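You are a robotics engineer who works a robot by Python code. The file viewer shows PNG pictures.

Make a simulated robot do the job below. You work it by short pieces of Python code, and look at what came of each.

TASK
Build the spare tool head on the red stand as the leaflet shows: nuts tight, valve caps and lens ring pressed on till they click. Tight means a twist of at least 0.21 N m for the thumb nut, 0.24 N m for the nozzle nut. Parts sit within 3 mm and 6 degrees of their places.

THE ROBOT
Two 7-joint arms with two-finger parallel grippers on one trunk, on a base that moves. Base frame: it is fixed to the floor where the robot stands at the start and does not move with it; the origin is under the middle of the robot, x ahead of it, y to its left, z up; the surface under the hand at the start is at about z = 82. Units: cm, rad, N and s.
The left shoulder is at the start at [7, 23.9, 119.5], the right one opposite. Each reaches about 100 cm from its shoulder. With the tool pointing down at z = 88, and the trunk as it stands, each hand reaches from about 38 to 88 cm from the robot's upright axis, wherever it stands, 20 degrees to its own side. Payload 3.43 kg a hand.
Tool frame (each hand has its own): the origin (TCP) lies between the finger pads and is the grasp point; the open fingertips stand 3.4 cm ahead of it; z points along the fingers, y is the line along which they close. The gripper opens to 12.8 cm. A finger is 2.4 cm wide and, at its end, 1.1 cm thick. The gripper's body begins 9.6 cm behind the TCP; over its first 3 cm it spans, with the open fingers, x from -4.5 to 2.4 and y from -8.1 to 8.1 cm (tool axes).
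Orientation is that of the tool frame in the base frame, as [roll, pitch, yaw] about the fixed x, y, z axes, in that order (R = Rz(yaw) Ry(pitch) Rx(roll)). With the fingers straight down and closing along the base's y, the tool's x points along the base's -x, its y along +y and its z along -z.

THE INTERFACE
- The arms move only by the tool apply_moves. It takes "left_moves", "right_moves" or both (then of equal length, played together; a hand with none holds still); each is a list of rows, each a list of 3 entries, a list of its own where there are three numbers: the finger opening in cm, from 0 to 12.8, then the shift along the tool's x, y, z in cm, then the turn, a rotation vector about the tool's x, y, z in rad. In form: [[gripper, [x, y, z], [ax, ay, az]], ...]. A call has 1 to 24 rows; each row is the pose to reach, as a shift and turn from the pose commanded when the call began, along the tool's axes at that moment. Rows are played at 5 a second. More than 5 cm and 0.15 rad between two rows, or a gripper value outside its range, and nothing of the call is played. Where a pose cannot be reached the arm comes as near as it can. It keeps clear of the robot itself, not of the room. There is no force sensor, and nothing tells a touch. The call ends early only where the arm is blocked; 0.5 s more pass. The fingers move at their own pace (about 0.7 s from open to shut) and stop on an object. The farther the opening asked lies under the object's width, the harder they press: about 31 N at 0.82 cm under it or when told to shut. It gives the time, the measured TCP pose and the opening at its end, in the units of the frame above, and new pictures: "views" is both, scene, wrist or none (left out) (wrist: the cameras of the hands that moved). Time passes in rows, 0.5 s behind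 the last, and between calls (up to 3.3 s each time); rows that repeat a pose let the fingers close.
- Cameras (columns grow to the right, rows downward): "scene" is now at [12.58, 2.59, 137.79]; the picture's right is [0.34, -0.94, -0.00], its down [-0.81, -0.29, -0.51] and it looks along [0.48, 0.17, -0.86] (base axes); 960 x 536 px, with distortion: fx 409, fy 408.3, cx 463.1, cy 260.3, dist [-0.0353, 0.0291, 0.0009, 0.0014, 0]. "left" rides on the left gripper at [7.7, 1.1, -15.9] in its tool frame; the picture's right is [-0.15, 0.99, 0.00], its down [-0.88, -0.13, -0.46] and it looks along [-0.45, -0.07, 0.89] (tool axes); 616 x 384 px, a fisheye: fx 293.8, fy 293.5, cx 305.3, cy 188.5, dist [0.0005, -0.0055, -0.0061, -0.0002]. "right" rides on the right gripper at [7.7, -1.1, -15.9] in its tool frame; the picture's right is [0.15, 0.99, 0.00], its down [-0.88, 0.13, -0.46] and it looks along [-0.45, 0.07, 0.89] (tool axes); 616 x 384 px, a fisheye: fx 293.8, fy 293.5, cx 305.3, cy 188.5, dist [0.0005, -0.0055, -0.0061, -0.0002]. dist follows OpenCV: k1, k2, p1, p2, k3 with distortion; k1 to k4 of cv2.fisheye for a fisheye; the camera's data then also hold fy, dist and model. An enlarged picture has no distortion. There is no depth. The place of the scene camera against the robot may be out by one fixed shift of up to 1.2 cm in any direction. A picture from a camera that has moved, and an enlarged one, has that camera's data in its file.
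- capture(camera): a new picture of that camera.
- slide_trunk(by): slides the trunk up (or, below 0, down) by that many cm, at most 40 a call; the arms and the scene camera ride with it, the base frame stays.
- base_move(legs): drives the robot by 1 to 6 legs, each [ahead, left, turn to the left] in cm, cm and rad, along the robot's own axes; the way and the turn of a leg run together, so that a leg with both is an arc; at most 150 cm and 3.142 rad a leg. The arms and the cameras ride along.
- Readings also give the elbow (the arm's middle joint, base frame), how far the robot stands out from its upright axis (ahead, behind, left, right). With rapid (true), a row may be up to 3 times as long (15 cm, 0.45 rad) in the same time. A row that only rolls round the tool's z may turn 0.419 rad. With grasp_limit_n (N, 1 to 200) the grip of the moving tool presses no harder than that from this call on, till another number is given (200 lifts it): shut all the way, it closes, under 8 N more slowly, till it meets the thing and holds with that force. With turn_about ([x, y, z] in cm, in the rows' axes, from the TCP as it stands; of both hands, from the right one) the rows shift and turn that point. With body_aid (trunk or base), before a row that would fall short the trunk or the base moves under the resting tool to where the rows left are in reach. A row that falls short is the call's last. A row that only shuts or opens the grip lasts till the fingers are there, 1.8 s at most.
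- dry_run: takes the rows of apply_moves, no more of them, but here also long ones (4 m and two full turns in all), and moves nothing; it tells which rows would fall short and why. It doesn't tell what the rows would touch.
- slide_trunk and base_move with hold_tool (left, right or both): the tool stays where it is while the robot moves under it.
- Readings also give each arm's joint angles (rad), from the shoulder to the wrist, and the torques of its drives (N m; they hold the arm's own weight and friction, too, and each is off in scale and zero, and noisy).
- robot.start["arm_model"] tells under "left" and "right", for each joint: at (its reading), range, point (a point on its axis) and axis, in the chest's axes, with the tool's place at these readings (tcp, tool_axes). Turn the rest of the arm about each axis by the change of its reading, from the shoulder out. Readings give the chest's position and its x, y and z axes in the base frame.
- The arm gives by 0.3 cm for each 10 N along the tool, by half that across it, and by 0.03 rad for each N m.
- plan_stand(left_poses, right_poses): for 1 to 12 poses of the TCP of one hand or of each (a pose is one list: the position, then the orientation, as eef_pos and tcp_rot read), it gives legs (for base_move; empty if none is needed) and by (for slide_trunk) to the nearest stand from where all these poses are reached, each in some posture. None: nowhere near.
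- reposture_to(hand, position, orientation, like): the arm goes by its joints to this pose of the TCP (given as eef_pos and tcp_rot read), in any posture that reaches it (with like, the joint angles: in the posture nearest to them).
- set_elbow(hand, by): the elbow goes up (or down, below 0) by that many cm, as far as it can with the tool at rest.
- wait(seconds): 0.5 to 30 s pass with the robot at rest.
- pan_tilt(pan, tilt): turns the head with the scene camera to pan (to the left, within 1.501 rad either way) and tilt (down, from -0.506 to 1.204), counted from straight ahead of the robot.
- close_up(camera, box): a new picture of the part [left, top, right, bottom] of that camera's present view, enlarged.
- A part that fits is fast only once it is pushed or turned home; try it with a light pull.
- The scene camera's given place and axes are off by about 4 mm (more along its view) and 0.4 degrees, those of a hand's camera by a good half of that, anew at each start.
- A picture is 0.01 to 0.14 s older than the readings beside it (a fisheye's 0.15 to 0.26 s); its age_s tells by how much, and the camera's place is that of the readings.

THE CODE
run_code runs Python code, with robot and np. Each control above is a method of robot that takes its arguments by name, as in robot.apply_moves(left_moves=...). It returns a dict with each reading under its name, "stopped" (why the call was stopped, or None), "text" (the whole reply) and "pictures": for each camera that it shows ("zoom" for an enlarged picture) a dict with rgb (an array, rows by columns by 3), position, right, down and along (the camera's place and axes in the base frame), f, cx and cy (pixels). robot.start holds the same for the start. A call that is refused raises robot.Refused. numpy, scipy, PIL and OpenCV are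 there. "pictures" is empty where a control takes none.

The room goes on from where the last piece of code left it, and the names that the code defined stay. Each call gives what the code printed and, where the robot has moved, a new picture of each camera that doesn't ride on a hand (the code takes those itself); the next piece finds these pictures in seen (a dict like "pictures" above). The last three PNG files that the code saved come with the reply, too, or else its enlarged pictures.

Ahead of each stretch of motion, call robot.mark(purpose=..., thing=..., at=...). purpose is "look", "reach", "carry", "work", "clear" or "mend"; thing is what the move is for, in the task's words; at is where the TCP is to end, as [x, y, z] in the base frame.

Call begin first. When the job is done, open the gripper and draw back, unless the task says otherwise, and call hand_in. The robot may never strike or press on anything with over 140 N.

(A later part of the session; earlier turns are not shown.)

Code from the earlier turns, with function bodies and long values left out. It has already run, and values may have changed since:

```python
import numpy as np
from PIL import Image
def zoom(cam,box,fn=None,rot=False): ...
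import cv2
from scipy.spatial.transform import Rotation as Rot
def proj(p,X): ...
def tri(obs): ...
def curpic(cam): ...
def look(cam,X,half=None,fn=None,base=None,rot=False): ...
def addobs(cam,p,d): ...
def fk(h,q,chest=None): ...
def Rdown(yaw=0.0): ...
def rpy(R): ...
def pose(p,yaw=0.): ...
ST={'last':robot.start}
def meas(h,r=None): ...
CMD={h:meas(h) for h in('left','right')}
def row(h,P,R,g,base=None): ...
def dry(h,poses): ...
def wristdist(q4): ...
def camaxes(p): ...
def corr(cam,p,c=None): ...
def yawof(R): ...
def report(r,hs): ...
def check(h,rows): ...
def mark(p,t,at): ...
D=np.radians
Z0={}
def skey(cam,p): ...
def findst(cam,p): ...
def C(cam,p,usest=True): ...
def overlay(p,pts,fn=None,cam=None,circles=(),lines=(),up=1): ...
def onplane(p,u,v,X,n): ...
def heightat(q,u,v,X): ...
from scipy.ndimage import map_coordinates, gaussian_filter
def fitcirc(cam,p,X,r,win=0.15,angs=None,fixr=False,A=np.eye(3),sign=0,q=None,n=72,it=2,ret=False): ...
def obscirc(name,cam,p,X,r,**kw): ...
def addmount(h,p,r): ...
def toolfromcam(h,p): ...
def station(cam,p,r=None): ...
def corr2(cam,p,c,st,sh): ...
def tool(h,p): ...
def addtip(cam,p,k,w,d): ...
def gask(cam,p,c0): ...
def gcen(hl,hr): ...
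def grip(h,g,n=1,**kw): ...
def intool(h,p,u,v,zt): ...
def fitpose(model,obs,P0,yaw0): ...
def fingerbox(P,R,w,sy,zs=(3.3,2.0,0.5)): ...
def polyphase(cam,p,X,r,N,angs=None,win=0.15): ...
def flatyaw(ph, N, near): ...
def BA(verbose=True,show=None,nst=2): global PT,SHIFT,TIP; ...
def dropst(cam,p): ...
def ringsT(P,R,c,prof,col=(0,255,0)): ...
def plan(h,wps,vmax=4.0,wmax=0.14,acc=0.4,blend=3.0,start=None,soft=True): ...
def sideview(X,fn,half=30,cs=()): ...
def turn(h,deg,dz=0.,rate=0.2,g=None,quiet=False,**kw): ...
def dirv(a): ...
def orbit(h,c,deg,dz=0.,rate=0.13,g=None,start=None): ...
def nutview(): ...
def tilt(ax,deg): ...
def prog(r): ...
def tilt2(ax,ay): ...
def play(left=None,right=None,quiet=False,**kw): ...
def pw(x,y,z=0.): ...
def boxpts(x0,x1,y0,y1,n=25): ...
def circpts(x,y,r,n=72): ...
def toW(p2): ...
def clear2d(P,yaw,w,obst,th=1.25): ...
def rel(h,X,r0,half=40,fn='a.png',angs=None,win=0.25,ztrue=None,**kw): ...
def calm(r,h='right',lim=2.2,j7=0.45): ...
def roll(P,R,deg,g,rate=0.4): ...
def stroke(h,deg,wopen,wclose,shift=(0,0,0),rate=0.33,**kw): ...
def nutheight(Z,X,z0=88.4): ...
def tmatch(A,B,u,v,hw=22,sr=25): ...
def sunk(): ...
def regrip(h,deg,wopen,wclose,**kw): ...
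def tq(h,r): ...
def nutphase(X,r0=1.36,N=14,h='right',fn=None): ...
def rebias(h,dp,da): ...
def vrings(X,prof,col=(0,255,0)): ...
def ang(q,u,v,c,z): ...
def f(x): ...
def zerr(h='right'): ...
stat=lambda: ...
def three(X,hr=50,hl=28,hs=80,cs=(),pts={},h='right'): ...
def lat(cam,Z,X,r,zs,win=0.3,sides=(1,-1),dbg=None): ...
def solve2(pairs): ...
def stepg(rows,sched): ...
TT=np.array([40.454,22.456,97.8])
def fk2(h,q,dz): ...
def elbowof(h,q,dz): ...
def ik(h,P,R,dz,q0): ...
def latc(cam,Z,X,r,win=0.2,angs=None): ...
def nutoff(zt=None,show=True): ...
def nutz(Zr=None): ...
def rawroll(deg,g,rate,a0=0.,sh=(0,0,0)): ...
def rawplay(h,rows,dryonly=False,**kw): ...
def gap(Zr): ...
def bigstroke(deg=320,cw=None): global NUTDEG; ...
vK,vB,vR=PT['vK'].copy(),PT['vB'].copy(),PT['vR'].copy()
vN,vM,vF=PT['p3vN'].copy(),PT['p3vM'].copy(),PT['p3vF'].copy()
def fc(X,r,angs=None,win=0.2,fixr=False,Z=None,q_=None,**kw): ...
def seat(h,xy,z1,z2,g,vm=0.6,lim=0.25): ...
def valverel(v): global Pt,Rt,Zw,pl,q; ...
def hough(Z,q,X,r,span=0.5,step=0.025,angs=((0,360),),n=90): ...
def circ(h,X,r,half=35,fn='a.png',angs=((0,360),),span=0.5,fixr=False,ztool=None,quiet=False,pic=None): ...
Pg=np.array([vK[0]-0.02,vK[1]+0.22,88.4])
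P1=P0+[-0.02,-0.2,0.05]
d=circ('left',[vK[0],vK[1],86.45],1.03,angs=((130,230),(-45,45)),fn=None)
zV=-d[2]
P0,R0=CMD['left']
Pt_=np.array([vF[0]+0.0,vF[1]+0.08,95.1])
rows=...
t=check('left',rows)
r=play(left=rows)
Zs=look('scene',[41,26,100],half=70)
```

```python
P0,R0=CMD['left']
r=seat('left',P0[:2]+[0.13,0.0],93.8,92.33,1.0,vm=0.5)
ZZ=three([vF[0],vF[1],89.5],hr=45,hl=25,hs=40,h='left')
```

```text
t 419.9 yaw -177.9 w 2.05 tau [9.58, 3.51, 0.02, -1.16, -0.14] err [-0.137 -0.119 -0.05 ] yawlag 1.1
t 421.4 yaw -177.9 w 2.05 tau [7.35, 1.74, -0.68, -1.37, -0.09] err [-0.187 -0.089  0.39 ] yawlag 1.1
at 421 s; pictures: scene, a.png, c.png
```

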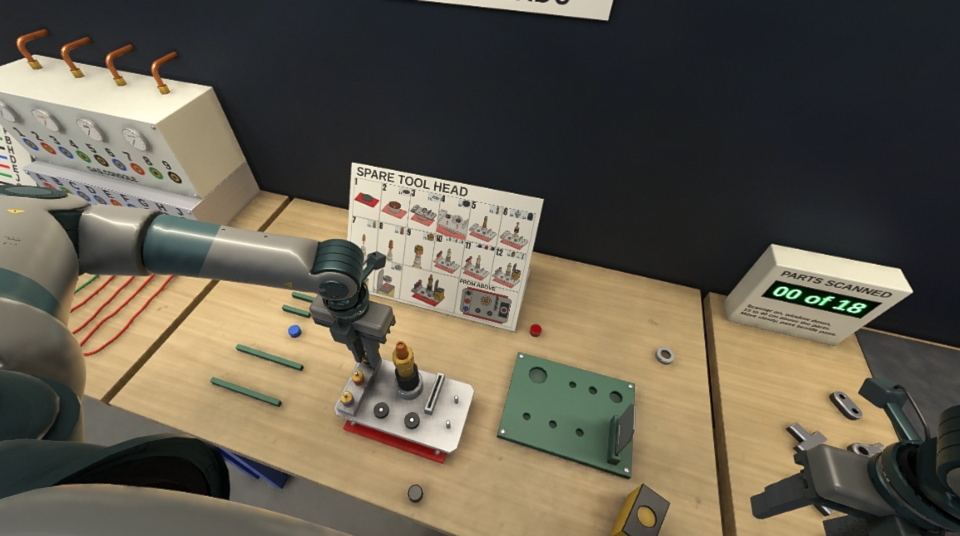

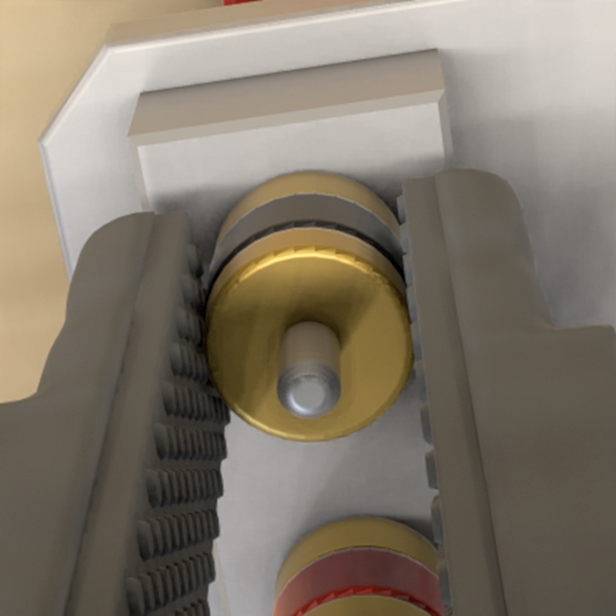

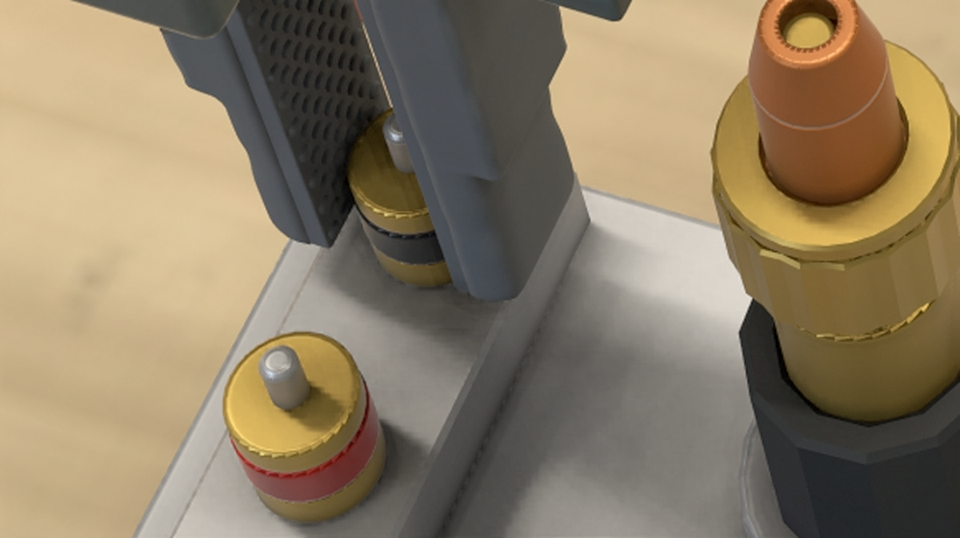

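```python
CAP={}
ims=[]
for n,key,X in [('R','redcap',[48.7,37.3,83.62]),('B','bluecap',[45,53,83.62]),('K','blkcap',[24.72,14.63,83.62])]:
    res=[]
    for Z in ([Z0[key,'scene']] if (key,'scene') in Z0 else [])+[look('scene',X,half=30)]:
        q=C('scene',Z); X1,s=hough(Z,q,np.array(X,float),1.3,span=1.0,step=0.05); X2,rr,e=fitcirc('scene',Z,X1,1.3,win=0.1); print(n,X2,'%.3f %.3f'%(rr,e)); res.append(X2)
        im=overlay(Z,{},None,'scene',circles=[(X2,rr),([X2[0],X2[1],82.0],rr)]); u,v=proj(q,X2)[0].astype(int)
        ims.append(cv2.resize(np.pad(im,((200,200),(200,200),(0,0)))[v+50:v+350,u+50:u+350],(300,300)))
    CAP[n]=res
while len(ims)<6: ims.append(np.zeros((300,300,3),np.uint8))
Image.fromarray(np.vstack([np.hstack(ims[:3]),np.hstack(ims[3:6])])).save('a.png')
Z=zoom('scene',[425,235,515,290]); Image.fromarray(Z['rgb']).save('b.png')
Z=zoom('scene',[400,270,515,330]); Image.fromarray(Z['rgb']).save('c.png')
```

```text
R [48.853 37.486 83.62 ] 1.250 0.010
R [48.398 37.757 83.62 ] 1.297 0.016
B [44.966 52.868 83.62 ] 1.260 0.011
B [45.02  52.837 83.62 ] 1.259 0.011
K [24.671 14.685 83.62 ] 1.263 0.007
K [24.697 14.657 83.62 ] 1.263 0.008
at 421 s; pictures: a.png, b.png, c.png
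```

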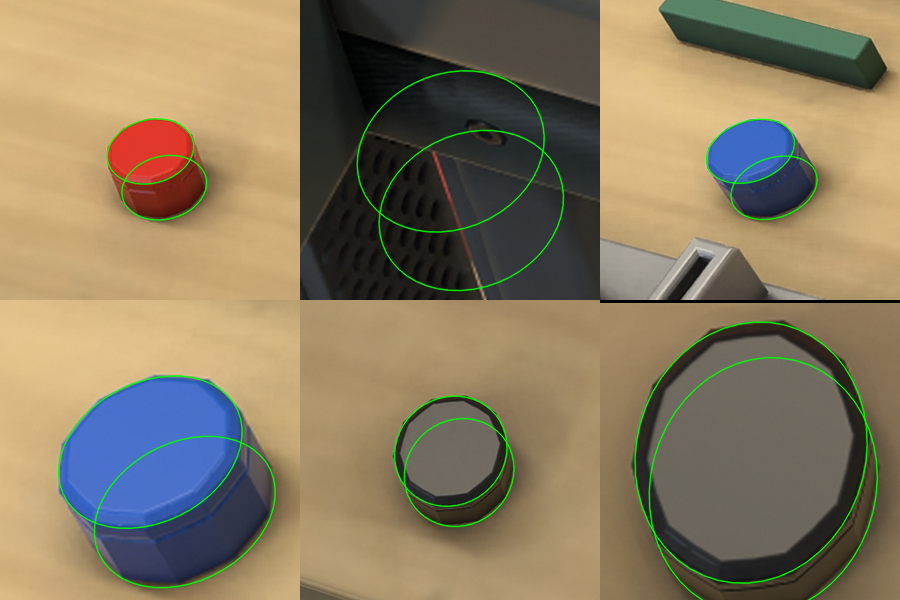

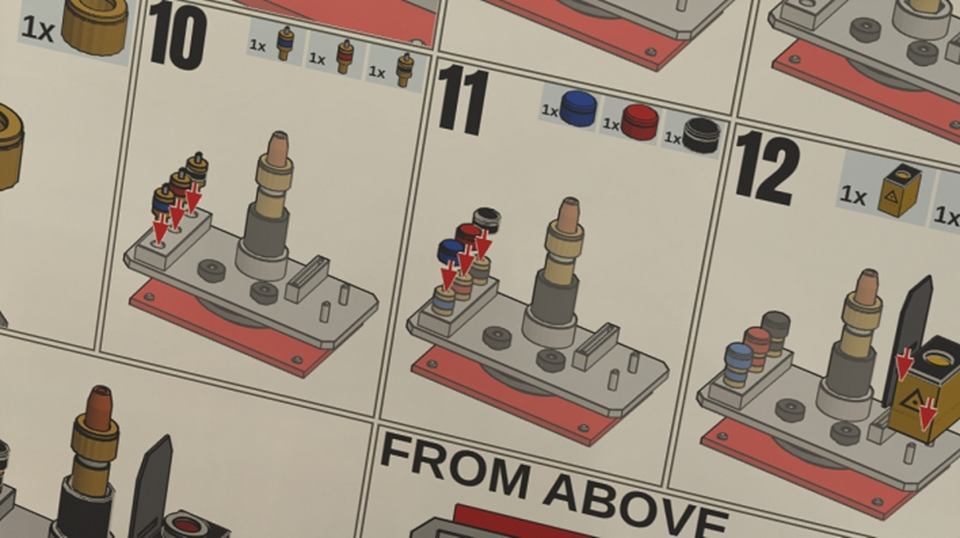

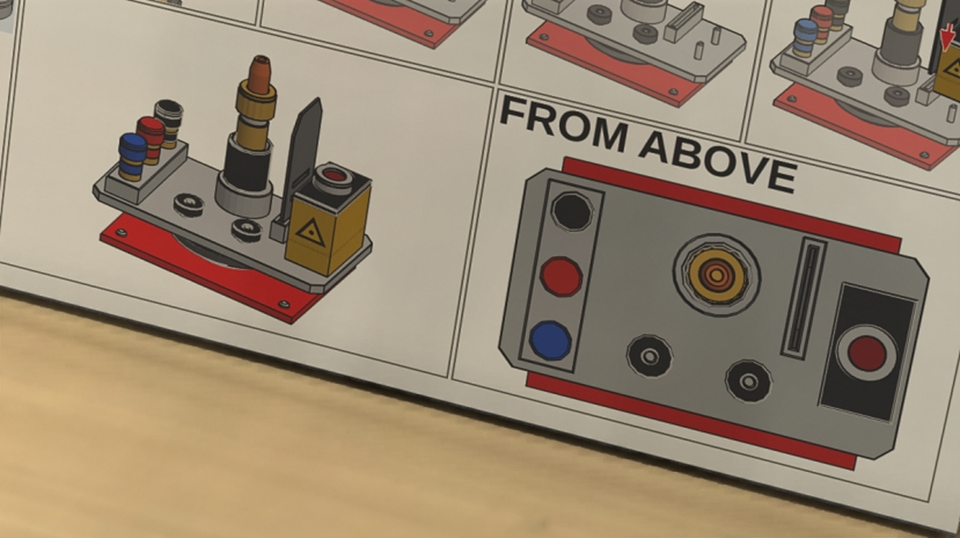

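```python
cR=np.array([48.85,37.49,83.62]); cB=np.array([45.0,52.85,83.62]); cK=np.array([24.69,14.67,83.62])
PH={}
for n,Z,X in [('R',Z0['redcap','scene'],CAP['R'][0]),('B',look('scene',cB,half=30),CAP['B'][1]),('K',look('scene',cK,half=30),CAP['K'][1])]:
    PH[n]=polyphase('scene',Z,X-[0,0,0.1],1.27,12,angs=[(-50,130)] if n!='K' else [(-50,130)],win=0.12); print(n,PH[n],flatyaw(PH[n][0],12,182))
P0,R0=CMD['left']; VK_CMD=P0.copy()
mark('clear','black valve',P0+[3,3,4])
play(left=[(P0,R0,4.2)],quiet=True)
yR=flatyaw(PH['R'][0],12,182); Rc=Rdown(D(yR))
Pg=np.array([cR[0],cR[1]+0.1,88.0])
rows=plan('left',[(P0+[0,0,5.0],R0,4.2),([Pg[0],Pg[1],96.0],Rc,4.2),(Pg,Rc,4.2)],blend=2.2,acc=0.3)
for r_ in rows: print(np.round(r_[0],1))
mark('reach','red cap',[Pg[0],Pg[1],85.65])
r=play(left=rows)
d=circ('left',cR,1.26,half=35)
Zs=look('scene',[38,32,90],half=50); Image.fromarray(Zs['rgb']).save('c.png')
```

```text
R (np.float64(3.7468618062216077), np.float64(0.0028830827314769076), np.float64(1.2608961175193487)) 168.7468618062216
B (np.float64(7.97270625377139), np.float64(0.008181127536701848), np.float64(1.2806378969726613)) 172.97270625377138
K (np.float64(14.455716279432197), np.float64(0.002183422871522839), np.float64(1.2647593443317477)) 179.45571627943218
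[41.9 31.6 93.4]
[41.9 31.6 95.6]
[43.8 33.2 97. ]
[46.5 35.6 96.4]
[48.8 37.5 94.7]
[48.8 37.6 91. ]
[48.8 37.6 89. ]
[48.8 37.6 88.2]
[48.8 37.6 88. ]
[48.8 37.6 88. ]
left t 424.7 pos [48.8  37.4  88.02] yaw 168.7 err [-0.05 -0.19  0.02] aerr(mrad) [-0.201 -4.039 -0.595] w 4.19 
   q [0.984, 1.028, -1.62, 1.817, -2.039, 1.122, 0.705] tau [15.07, 9.87, 9.22, 2.48, 0.11, -0.3, -0.16] elbow [27.26, 58.96, 127.48] chest [0.41, 0.02, 141.42]
circle-TCP [ 0.113  0.192 -4.382] r 1.276 e 0.016 hough [0.075 0.215]
at 425 s; pictures: scene, a.png, c.png
```

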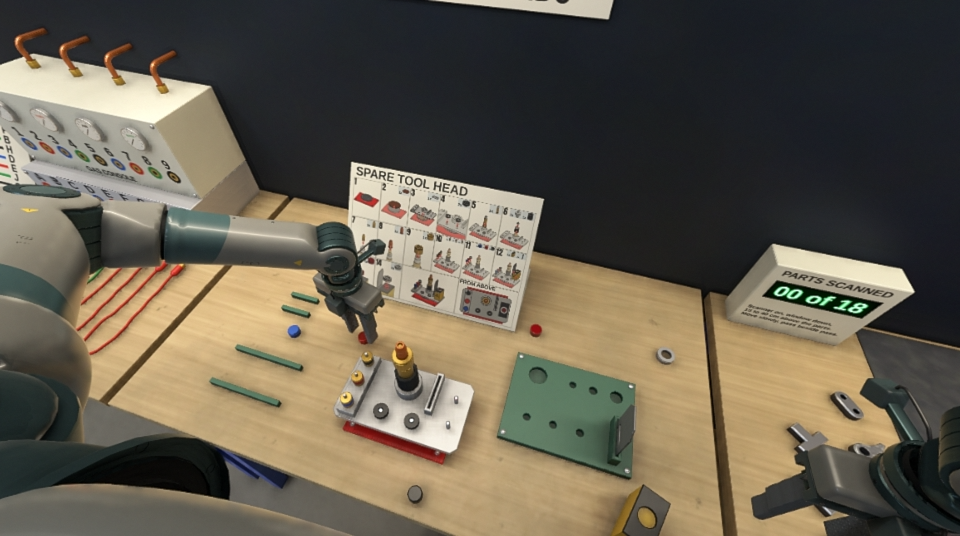

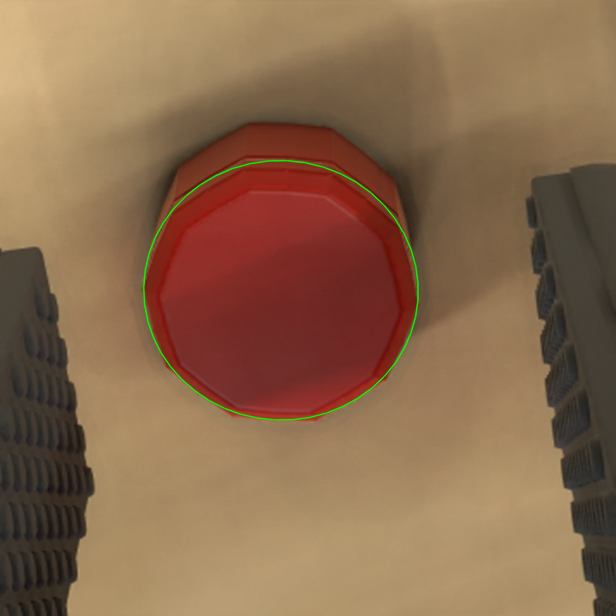

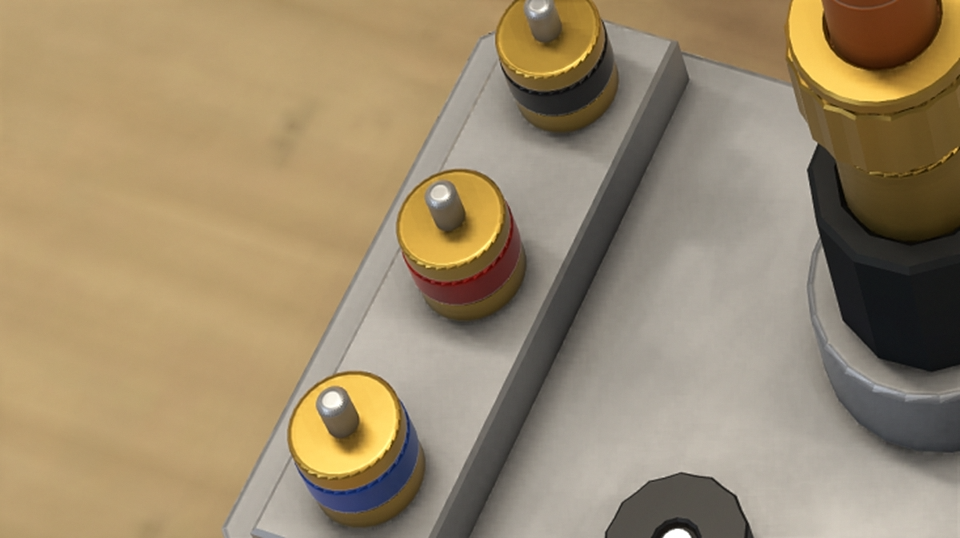

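```python
def polyfit(h,X,r,N,half=35,fn='a.png',span=0.4,ztool=None,angs=((0,360),),ph0=None,pic=None):
    """regular N-gon (corner radius r) near X: centre relative to the TCP and corner phase (deg)"""
    p=pic or curpic(h); station(h,p,ST['last']); Pt,Rt=toolfromcam(h,p); Pm=meas(h)[0]; zt=(Pt[2]+Pm[2])/2
    if abs(zt-CMD[h][0][2])<0.15: zt=(2*zt+CMD[h][0][2])/3
    X=np.array([X[0]+Pt[0]-Pm[0],X[1]+Pt[1]-Pm[1],X[2]+Pt[2]-zt]) if ztool is None else Pt+Rt@[0,0,ztool]
    Z=look(h,X,half=half,base=p); q=C(h,Z,usest=False)
    im=gaussian_filter(np.sqrt(Z['rgb'].astype(float)),(1.0,1.0,0))
    t=np.concatenate([np.radians(np.arange(a,b,3.)) for a,b in angs]); U=np.stack([np.cos(t),np.sin(t),0*t],1); s_=2*np.pi/N
    def rad(ph,r_): return r_*np.cos(s_/2)/np.cos((t-ph)%s_-s_/2)
    def score(O,ph,r_):
        rr=rad(ph,r_); v=[]
        for dr in(0.02,-0.02):
            uv=proj(q,(O[:,None,:]+((rr+dr)[:,None]*U)[None]).reshape(-1,3))
            v.append(np.stack([map_coordinates(im[...,c],[uv[:,1],uv[:,0]],order=1,mode='nearest') for c in range(3)],1).reshape(len(O),len(t),3))
        return np.sqrt(np.linalg.norm(v[0]-v[1],axis=2)).mean(1)
    best=(0,); g=np.arange(-span,span+1e-6,0.03); O=np.array([[a,b,0] for a in g for b in g])+X
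    for ph in (np.arange(0,s_,D(4)) if ph0 is None else [D(ph0)]):
        s=score(O,ph,r)
        if s.max()>best[0]: best=(s.max(),O[s.argmax()],ph,r)
    g=np.arange(-0.04,0.041,0.01); O=np.array([[a,b,0] for a in g for b in g])+best[1]; b0=best
    for ph in b0[2]+np.radians(np.arange(-4,4.1,1)):
        for r_ in r+np.arange(-0.03,0.031,0.015):
            s=score(O,ph,r_)
            if s.max()>best[0]: best=(s.max(),O[s.argmax()],ph,r_)
    _,X2,ph,r_=best; a=ph+s_*np.arange(N+1)
    if fn: overlay(q,[X2],fn,None,lines=[X2+r_*np.stack([np.cos(a),np.sin(a),0*a],1)])
    print('poly-TCP',X2-Pt,'phase %.1f r %.3f score %.2f'%(np.degrees(ph),r_,best[0])); return X2-Pt,np.degrees(ph)
pl=curpic('left'); Pt,Rt=toolfromcam('left',pl)
d,ph=polyfit('left',cR,1.14,10,fn='a.png')
d2,ph2=polyfit('left',cR-[0,0,1.62],1.29,10,fn='b.png',angs=((-65,45),),ph0=ph,span=0.3)
print(flatyaw(ph,10,175))
```

```text
poly-TCP [ 0.02   0.23  -4.382] phase 31.0 r 1.140 score 1.36
poly-TCP [ 0.04   0.23  -6.002] phase 30.0 r 1.305 score 1.61
175.0
at 425 s; pictures: a.png, b.png
```

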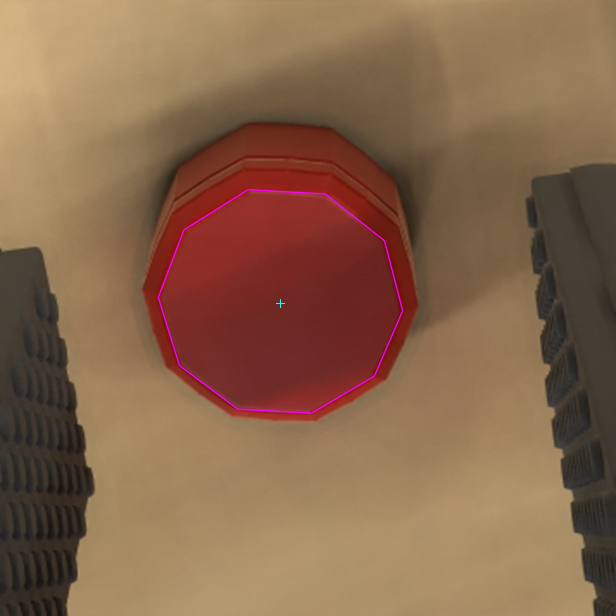

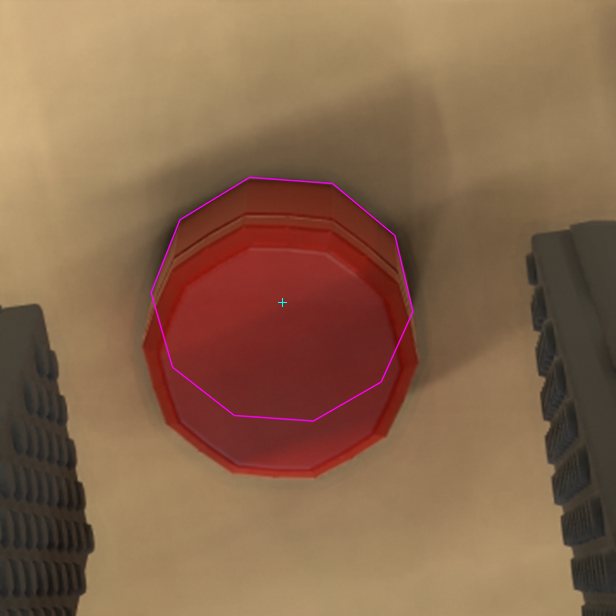

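```python
P0,R0=CMD['left']; P1=np.array([P0[0]+0.03,P0[1]+0.21,85.62]); R1=Rdown(D(174.6))
r=play(left=plan('left',[(P1,R1,4.2)],vmax=1.3),quiet=True); tq('left',r)
d,ph=polyfit('left',cR,1.14,10,fn='a.png',ph0=ph)
if np.linalg.norm(d[:2])>0.1:
    P1=P1+[d[0]*0.8,d[1]*0.8,0]; rows=[(P1,R1,4.2),(P1,R1,1.2)]
else: rows=[(P1,R1,1.2)]
r=play(left=rows,quiet=True,grasp_limit_n=40); tq('left',r)
dc,ph=polyfit('left',cR,1.14,10,fn='b.png',ph0=ph,angs=((-55,45),(125,225)),span=0.2)
```

```text
t 425.8 yaw 174.5 w 4.19 tau [9.17, 2.73, 0.05, -0.26, -0.11] err [ 0.04 -0.25  0.1 ] yawlag -1.8
poly-TCP [-0.03  -0.09  -2.081] phase 31.0 r 1.125 score 1.49
t 426.3 yaw 174.6 w 2.5 tau [8.82, 2.76, 0.12, -0.08, -0.07] err [-0.01 -0.16  0.01] yawlag 0.2
poly-TCP [ 0.04   0.02  -1.997] phase 31.0 r 1.140 score 1.38
at 426 s; pictures: scene, a.png, b.png
```

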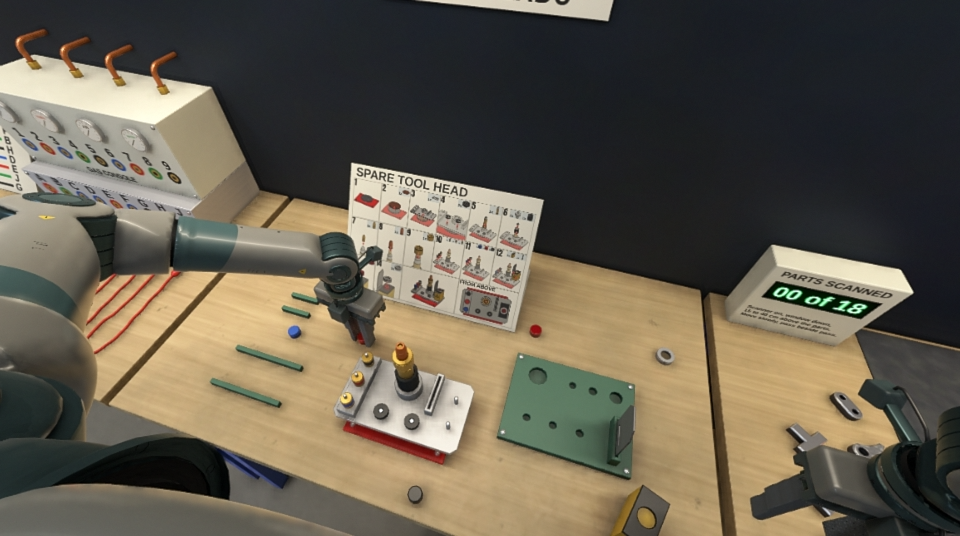

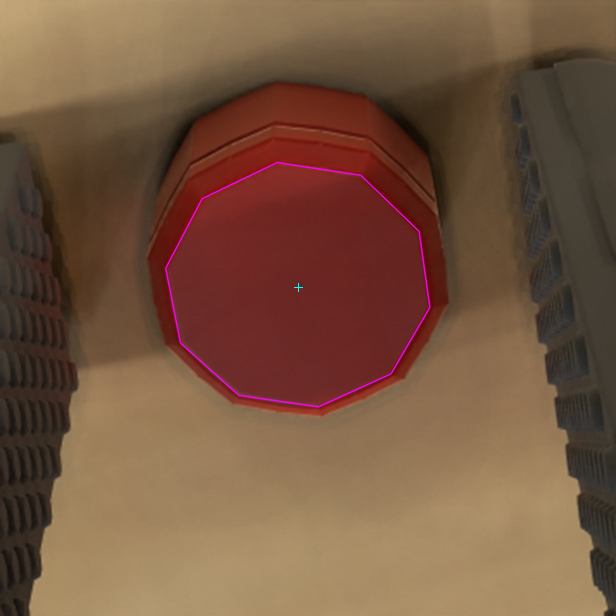

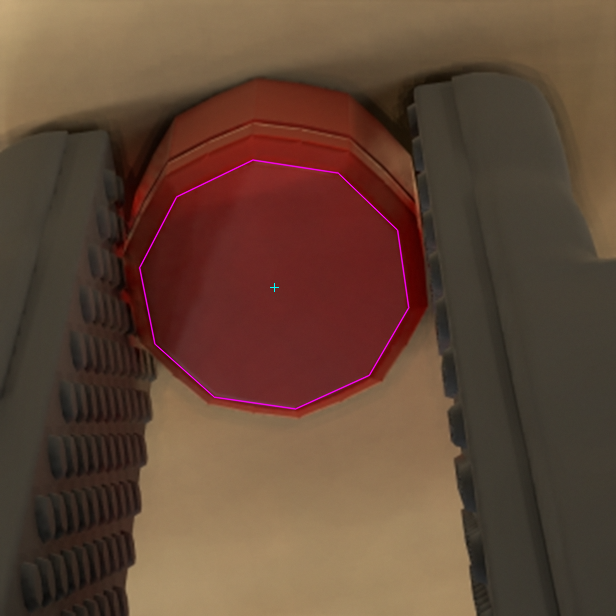

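```python
P0,R0=CMD['left']; zC=-dc[2]
Pt_=np.array([vM[0]+0.06,vM[1]+0.07,96.0])
rows=plan('left',[(P0+[0,0,9.0],R0,1.2),([Pt_[0]+4.5,Pt_[1]+2.8,97.8],R0,1.2),(Pt_,R0,1.2)],blend=3,acc=0.3)
for r_ in rows: print(np.round(r_[0],1))
mark('carry','red cap',[Pt_[0],Pt_[1],94.3])
r=play(left=rows)
dK=circ('left',[vF[0],vF[1],90.65],1.04,half=30,fn='c.png',angs=((-100,100),),fixr=True,span=0.3)
dv=circ('left',[vM[0],vM[1],90.65],1.04,half=35,fn='b.png',angs=((-50,50),),fixr=True,span=0.2)
dc2,ph=polyfit('left',vM,1.14,10,fn='a.png',ph0=ph,angs=((-55,45),(125,225)),span=0.2,ztool=zC)
print('valve from black one',dK-[4.197,0.168,0])
```

```text
[48.9 37.8 86.8]
[48.9 37.8 89.1]
[48.8 37.8 92.6]
[46.8 36.7 95.6]
[43.6 35.  97.1]
[40.2 33.  97. ]
[38.5 32.  96.3]
[37.8 31.5 96.1]
[37.7 31.4 96. ]
[37.6 31.4 96. ]
left t 428.5 pos [37.67 31.28 96.02] yaw 174.6 err [ 0.025 -0.144  0.02 ] aerr(mrad) [ 2.393 -2.235  0.25 ] w 2.5 
   q [0.991, 1.124, -1.623, 2.304, -2.159, 1.326, 1.166] tau [11.15, 9.28, 7.87, 4.01, 0.17, -0.18, -0.1] elbow [24.89, 61.18, 129.55] chest [0.36, -0.07, 141.38]
circle-TCP [ 3.94   0.086 -5.372] r 1.040 e 0.006 hough [3.952 0.104]
circle-TCP [-0.02  -0.11  -5.372] r 1.040 e 0.002 hough [-0.01  -0.126]
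poly-TCP [ 0.043  0.021 -1.997] phase 30.0 r 1.140 score 1.56
valve from black one [-0.257 -0.082 -5.372]
at 428 s; pictures: scene, c.png, b.png, a.png
```

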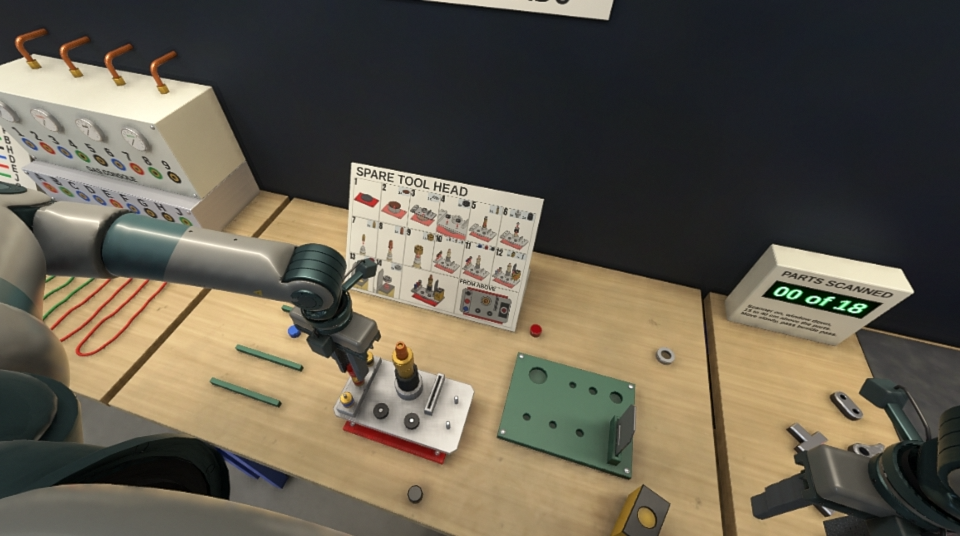

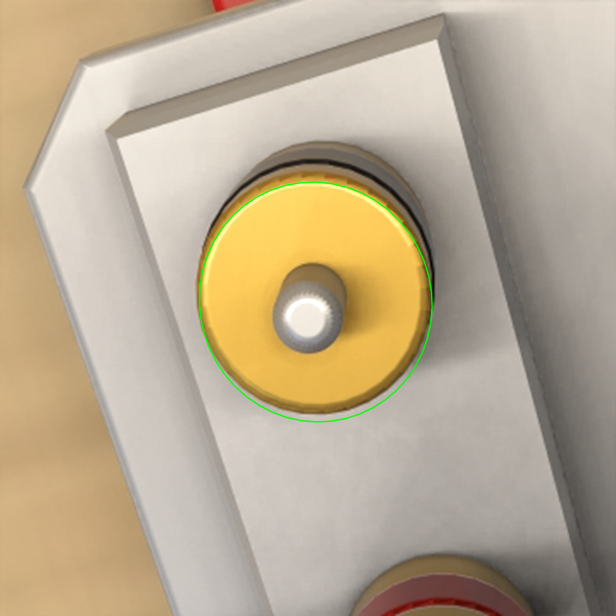

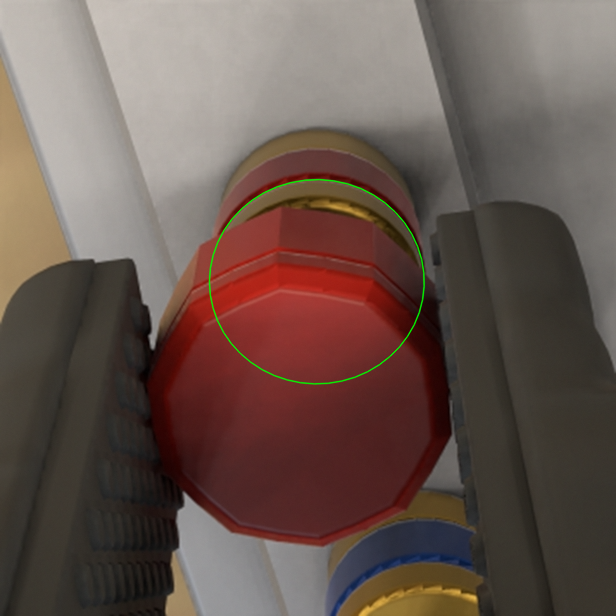

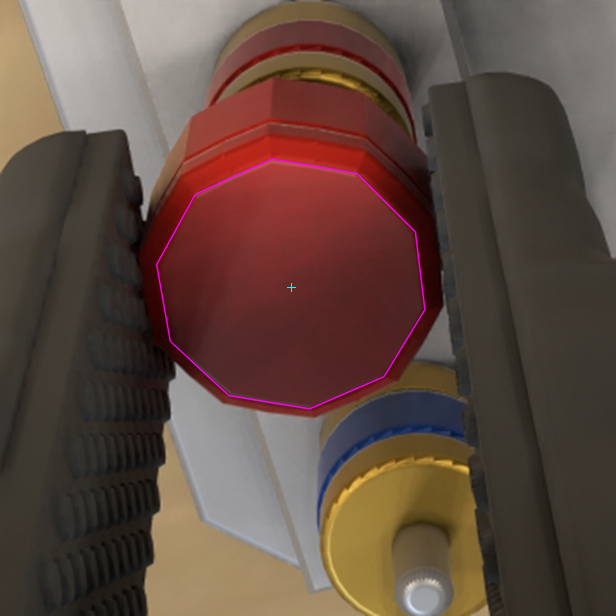

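```python
pl=curpic('left'); Pt,Rt=toolfromcam('left',pl); Pm=meas('left')[0]; zt=(Pt[2]+Pm[2]+CMD['left'][0][2])/3; dz=Pt[2]-zt
Zw=look('left',(vF+vM)/2+[0,0,2.0],half=55,base=pl); q=C('left',Zw,usest=False)
o=np.array([-0.2,-0.09,0])+np.array([Pt[0]-vM[0],Pt[1]-vM[1],0])
kt,rk=fc(np.array([vF[0],vF[1],90.6+dz])+o,1.05,angs=[(80,280)],win=0.06)
kb,rb=fc(np.array([vF[0],vF[1],88.42+dz])+o,1.05,angs=[(-70,20)],win=0.07,fixr=True)
ks,rs_=fc(np.array([vF[0],vF[1],91.6+dz])+o,0.3,angs=[(70,290)],win=0.08)
mb,rb2=fc(np.array([vM[0],vM[1],88.42+dz])+o,1.05,angs=[(-65,50)],win=0.1,fixr=True)
overlay(q,{},'a.png',None,circles=[(kt,rk),(kb,rb),(ks,rs_),(mb,rb2)],up=1.5)
ZS=look('scene',[vM[0],vM[1],91.5],half=35); Image.fromarray(ZS['rgb']).save('c.png')
a=lat('scene',ZS,vM,1.05,[88.6,88.9,90.2,90.4],win=0.2,sides=(1,))
```

```text
centre-TCP [ 4.027  0.079 -5.422] r 1.067 e 0.004
centre-TCP [ 4.03   0.078 -7.602] r 1.050 e 0.002
centre-TCP [ 4.005  0.093 -4.422] r 0.303 e 0.002
centre-TCP [-0.157 -0.072 -7.602] r 1.050 e 0.000
   scene n [-0.759  0.651] off [-0.07  -0.065 -0.035 -0.04 ] r [0.98  0.985 1.015 1.01 ]
at 428 s; pictures: a.png, c.png
```

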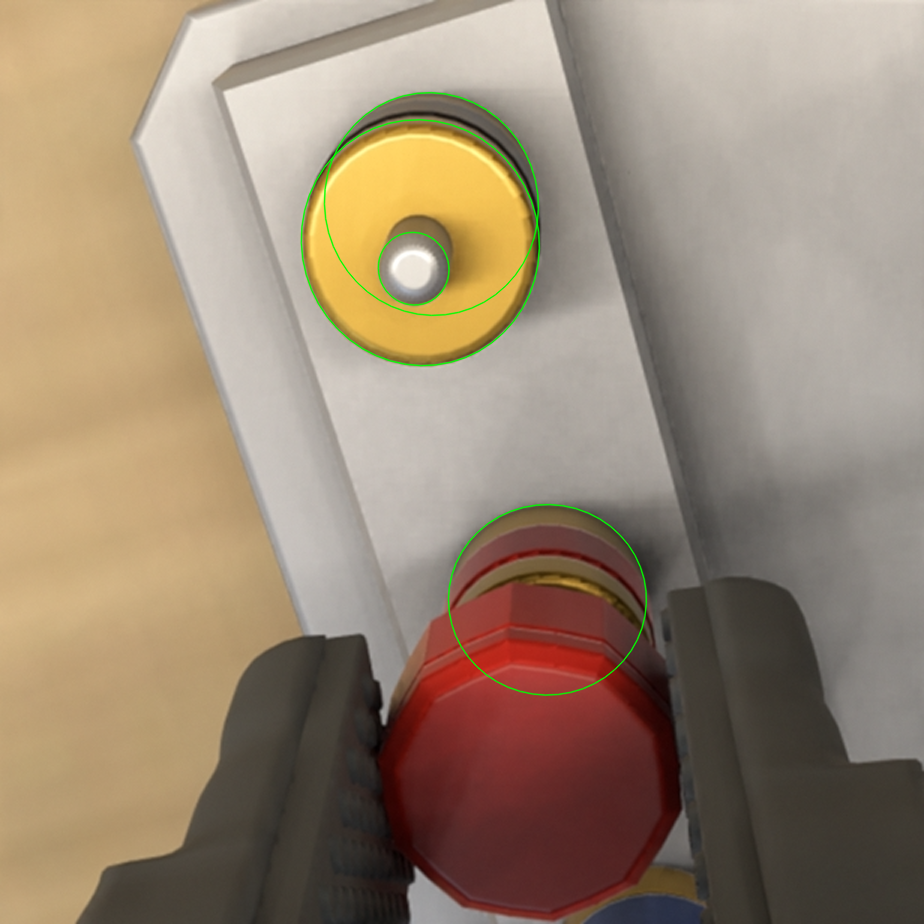

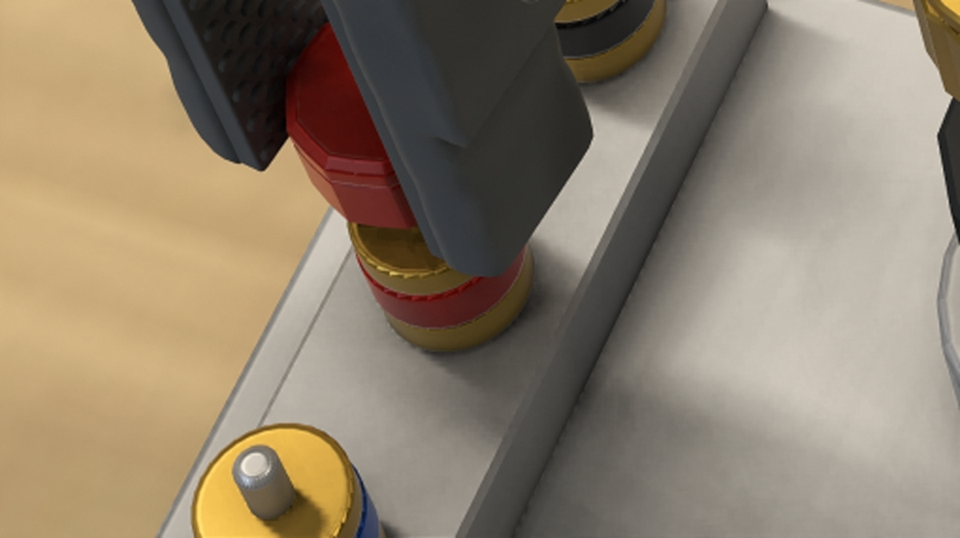

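```python
def capstate(v,fn='a.png',zC_=None,show=True):
    """gap between cap and valve as the hand camera sees it"""
    global pl,Pt,Rt,q,Zw
    pl=curpic('left'); Pt,Rt=toolfromcam('left',pl)
    Zw=look('left',Pt+Rt@[0,0,3.2],half=40,base=pl); Image.fromarray(Zw['rgb']).save(fn)
    ZS=look('scene',[v[0],v[1],90.8],half=30); Image.fromarray(ZS['rgb']).save('c.png')
    print('camTCP z %.2f tcp z %.2f cmd %.2f'%(Pt[2],meas('left')[0][2],CMD['left'][0][2]),ST['last']['left_joint torques'])
P0,R0=CMD['left']; xy=P0[:2]+[-0.2,-0.1]
r=play(left=plan('left',[([*xy,95.7],R0,1.2),([*xy,94.9],R0,1.2)],vmax=0.4,blend=0.15),quiet=True); tq('left',r)
capstate(vM,'b.png')
if zerr('left')<0.25:
    mark('work','red cap',[*xy,94.2])
    r=play(left=plan('left',[([*xy,94.0],R0,1.2)],vmax=0.4),quiet=True); tq('left',r)
    capstate(vM)
```

```text
t 429.9 yaw 174.6 w 2.5 tau [4.77, 3.03, 0.81, -0.99, -0.18] err [ 0.135 -0.164  0.43 ] yawlag -0.7
camTCP z 95.41 tcp z 95.33 cmd 94.90 [7.79, 6.81, 4.77, 3.03, 0.81, -0.99, -0.18]
at 430 s; pictures: scene, b.png, c.png
```

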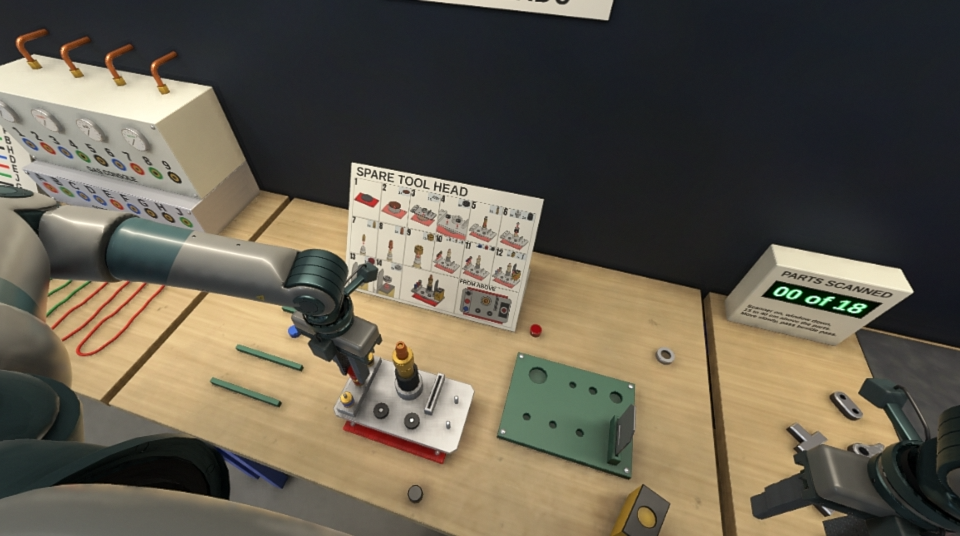

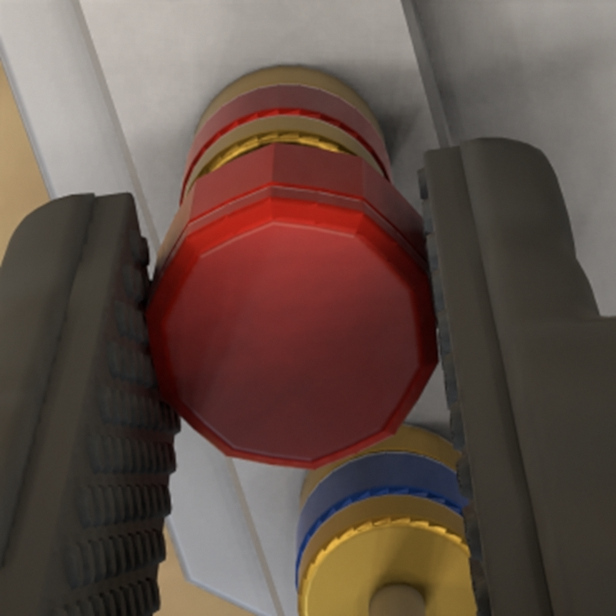

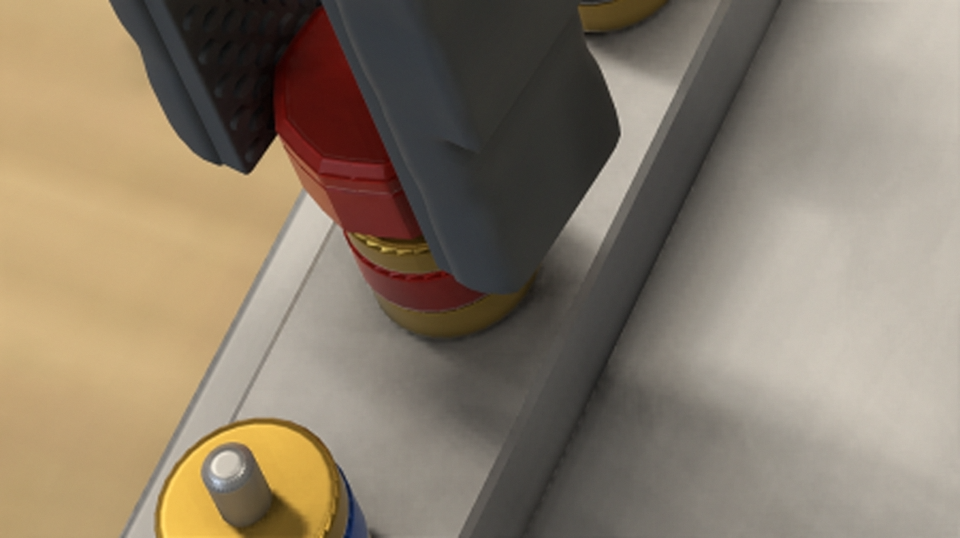

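```python
def valvepos(v,nb=None,zt=None,fn='a.png',guess=(0,0)):
    global pl,Pt,Rt,q,Zw
    pl=curpic('left'); Pt,Rt=toolfromcam('left',pl); Pm=meas('left')[0]; zt=zt or (Pt[2]+Pm[2])/2; dz=Pt[2]-zt
    Zw=look('left',Pt+[1.5,0,-5.5],half=60,base=pl); q=C('left',Zw,usest=False); cs=[]
    X=np.array([Pt[0]+guess[0],Pt[1]+guess[1],88.42+dz]); yw=yawof(Rt)%360-180
    X1,s=hough(Zw,q,X,1.05,span=0.25,angs=((yw-55,yw+55),))
    mb,rb=fc(X1,1.05,angs=[(yw-55,yw+55)],win=0.07,fixr=True); cs.append((mb,rb))
    if nb is not None:
        o=np.array([nb[0]-v[0],nb[1]-v[1],0])
        kt,rk=fc(mb+o+[0,0,90.6-88.42],1.06,angs=[(80,280)],win=0.1); cs.append((kt,rk)); print('   via neighbour',kt-o-Pt)
    overlay(q,{},fn,None,circles=cs,up=1.3); return mb-Pt
dv=valvepos(vM,vM+[4.197,0.168,0])
dc2,ph=polyfit('left',vM,1.14,10,fn='b.png',ph0=ph,angs=((-55,45),(125,225)),span=0.2,ztool=zC)
dc3,ph3=polyfit('left',vM,1.305,10,fn='c.png',ph0=ph,angs=((-50,40),),span=0.12,ztool=zC+1.62)
print(Rot.from_matrix(Rt@CMD['left'][1].T).as_rotvec()*1000)
```

```text
centre-TCP [ 0.132  0.119 -6.949] r 1.050 e 0.002
centre-TCP [ 4.326  0.274 -4.769] r 1.070 e 0.004
   via neighbour [ 0.129  0.106 -4.769]
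poly-TCP [ 0.051  0.03  -1.996] phase 30.0 r 1.140 score 1.57
poly-TCP [ 0.08   0.059 -3.616] phase 28.0 r 1.335 score 1.97
[ 5.153 -5.454 -1.124]
at 430 s; pictures: a.png, b.png, c.png
```

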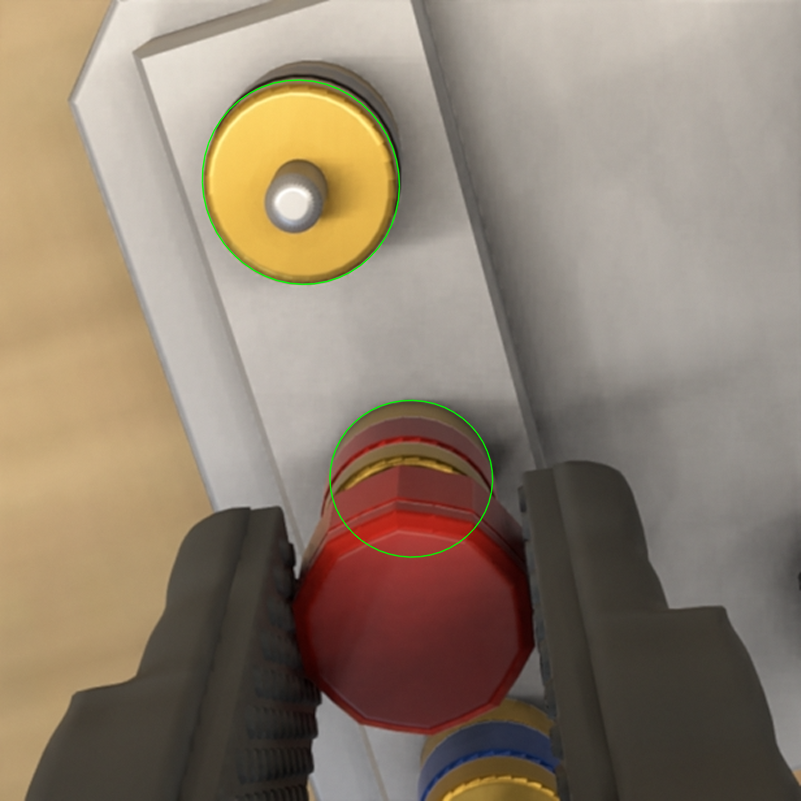

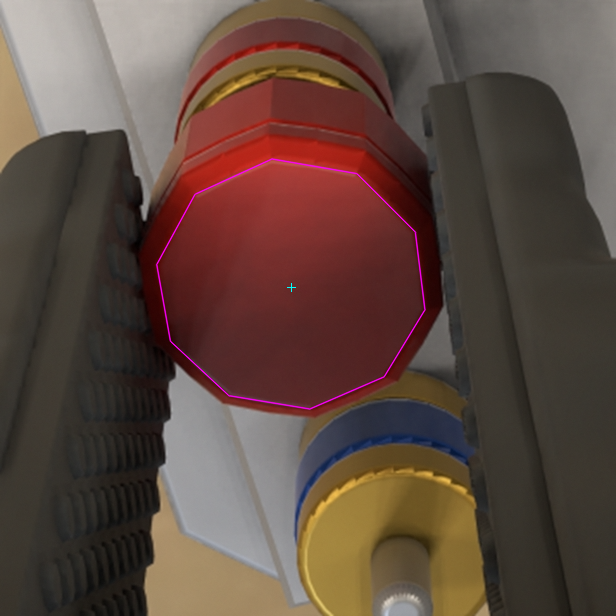

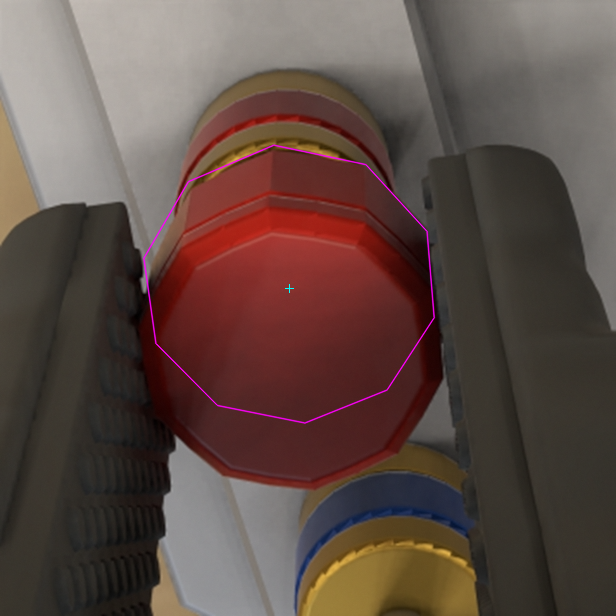

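```python
P0,R0=CMD['left']; xy=P0[:2]+[0.08,0.08]
rows=[(np.array([*xy,95.35]),R0,1.2)]*2+plan('left',[([*xy,94.85],R0,1.2)],vmax=0.3,start=(np.array([*xy,95.35]),R0))
r=play(left=rows,quiet=True); tq('left',r)
capstate(vM,'b.png')
dv=valvepos(vM,vM+[4.197,0.168,0])
```

```text
t 431.4 yaw 174.6 w 2.5 tau [8.05, 3.7, 0.21, -0.24, -0.14] err [-0.015 -0.164 -0.03 ] yawlag 0.2
camTCP z 94.78 tcp z 94.82 cmd 94.85 [11.59, 9.01, 8.05, 3.7, 0.21, -0.24, -0.14]
centre-TCP [ 0.169  0.006 -6.379] r 1.050 e 0.002
centre-TCP [ 4.414  0.194 -4.199] r 1.065 e 0.004
   via neighbour [ 0.217  0.026 -4.199]
at 431 s; pictures: scene, b.png, c.png, a.png
```

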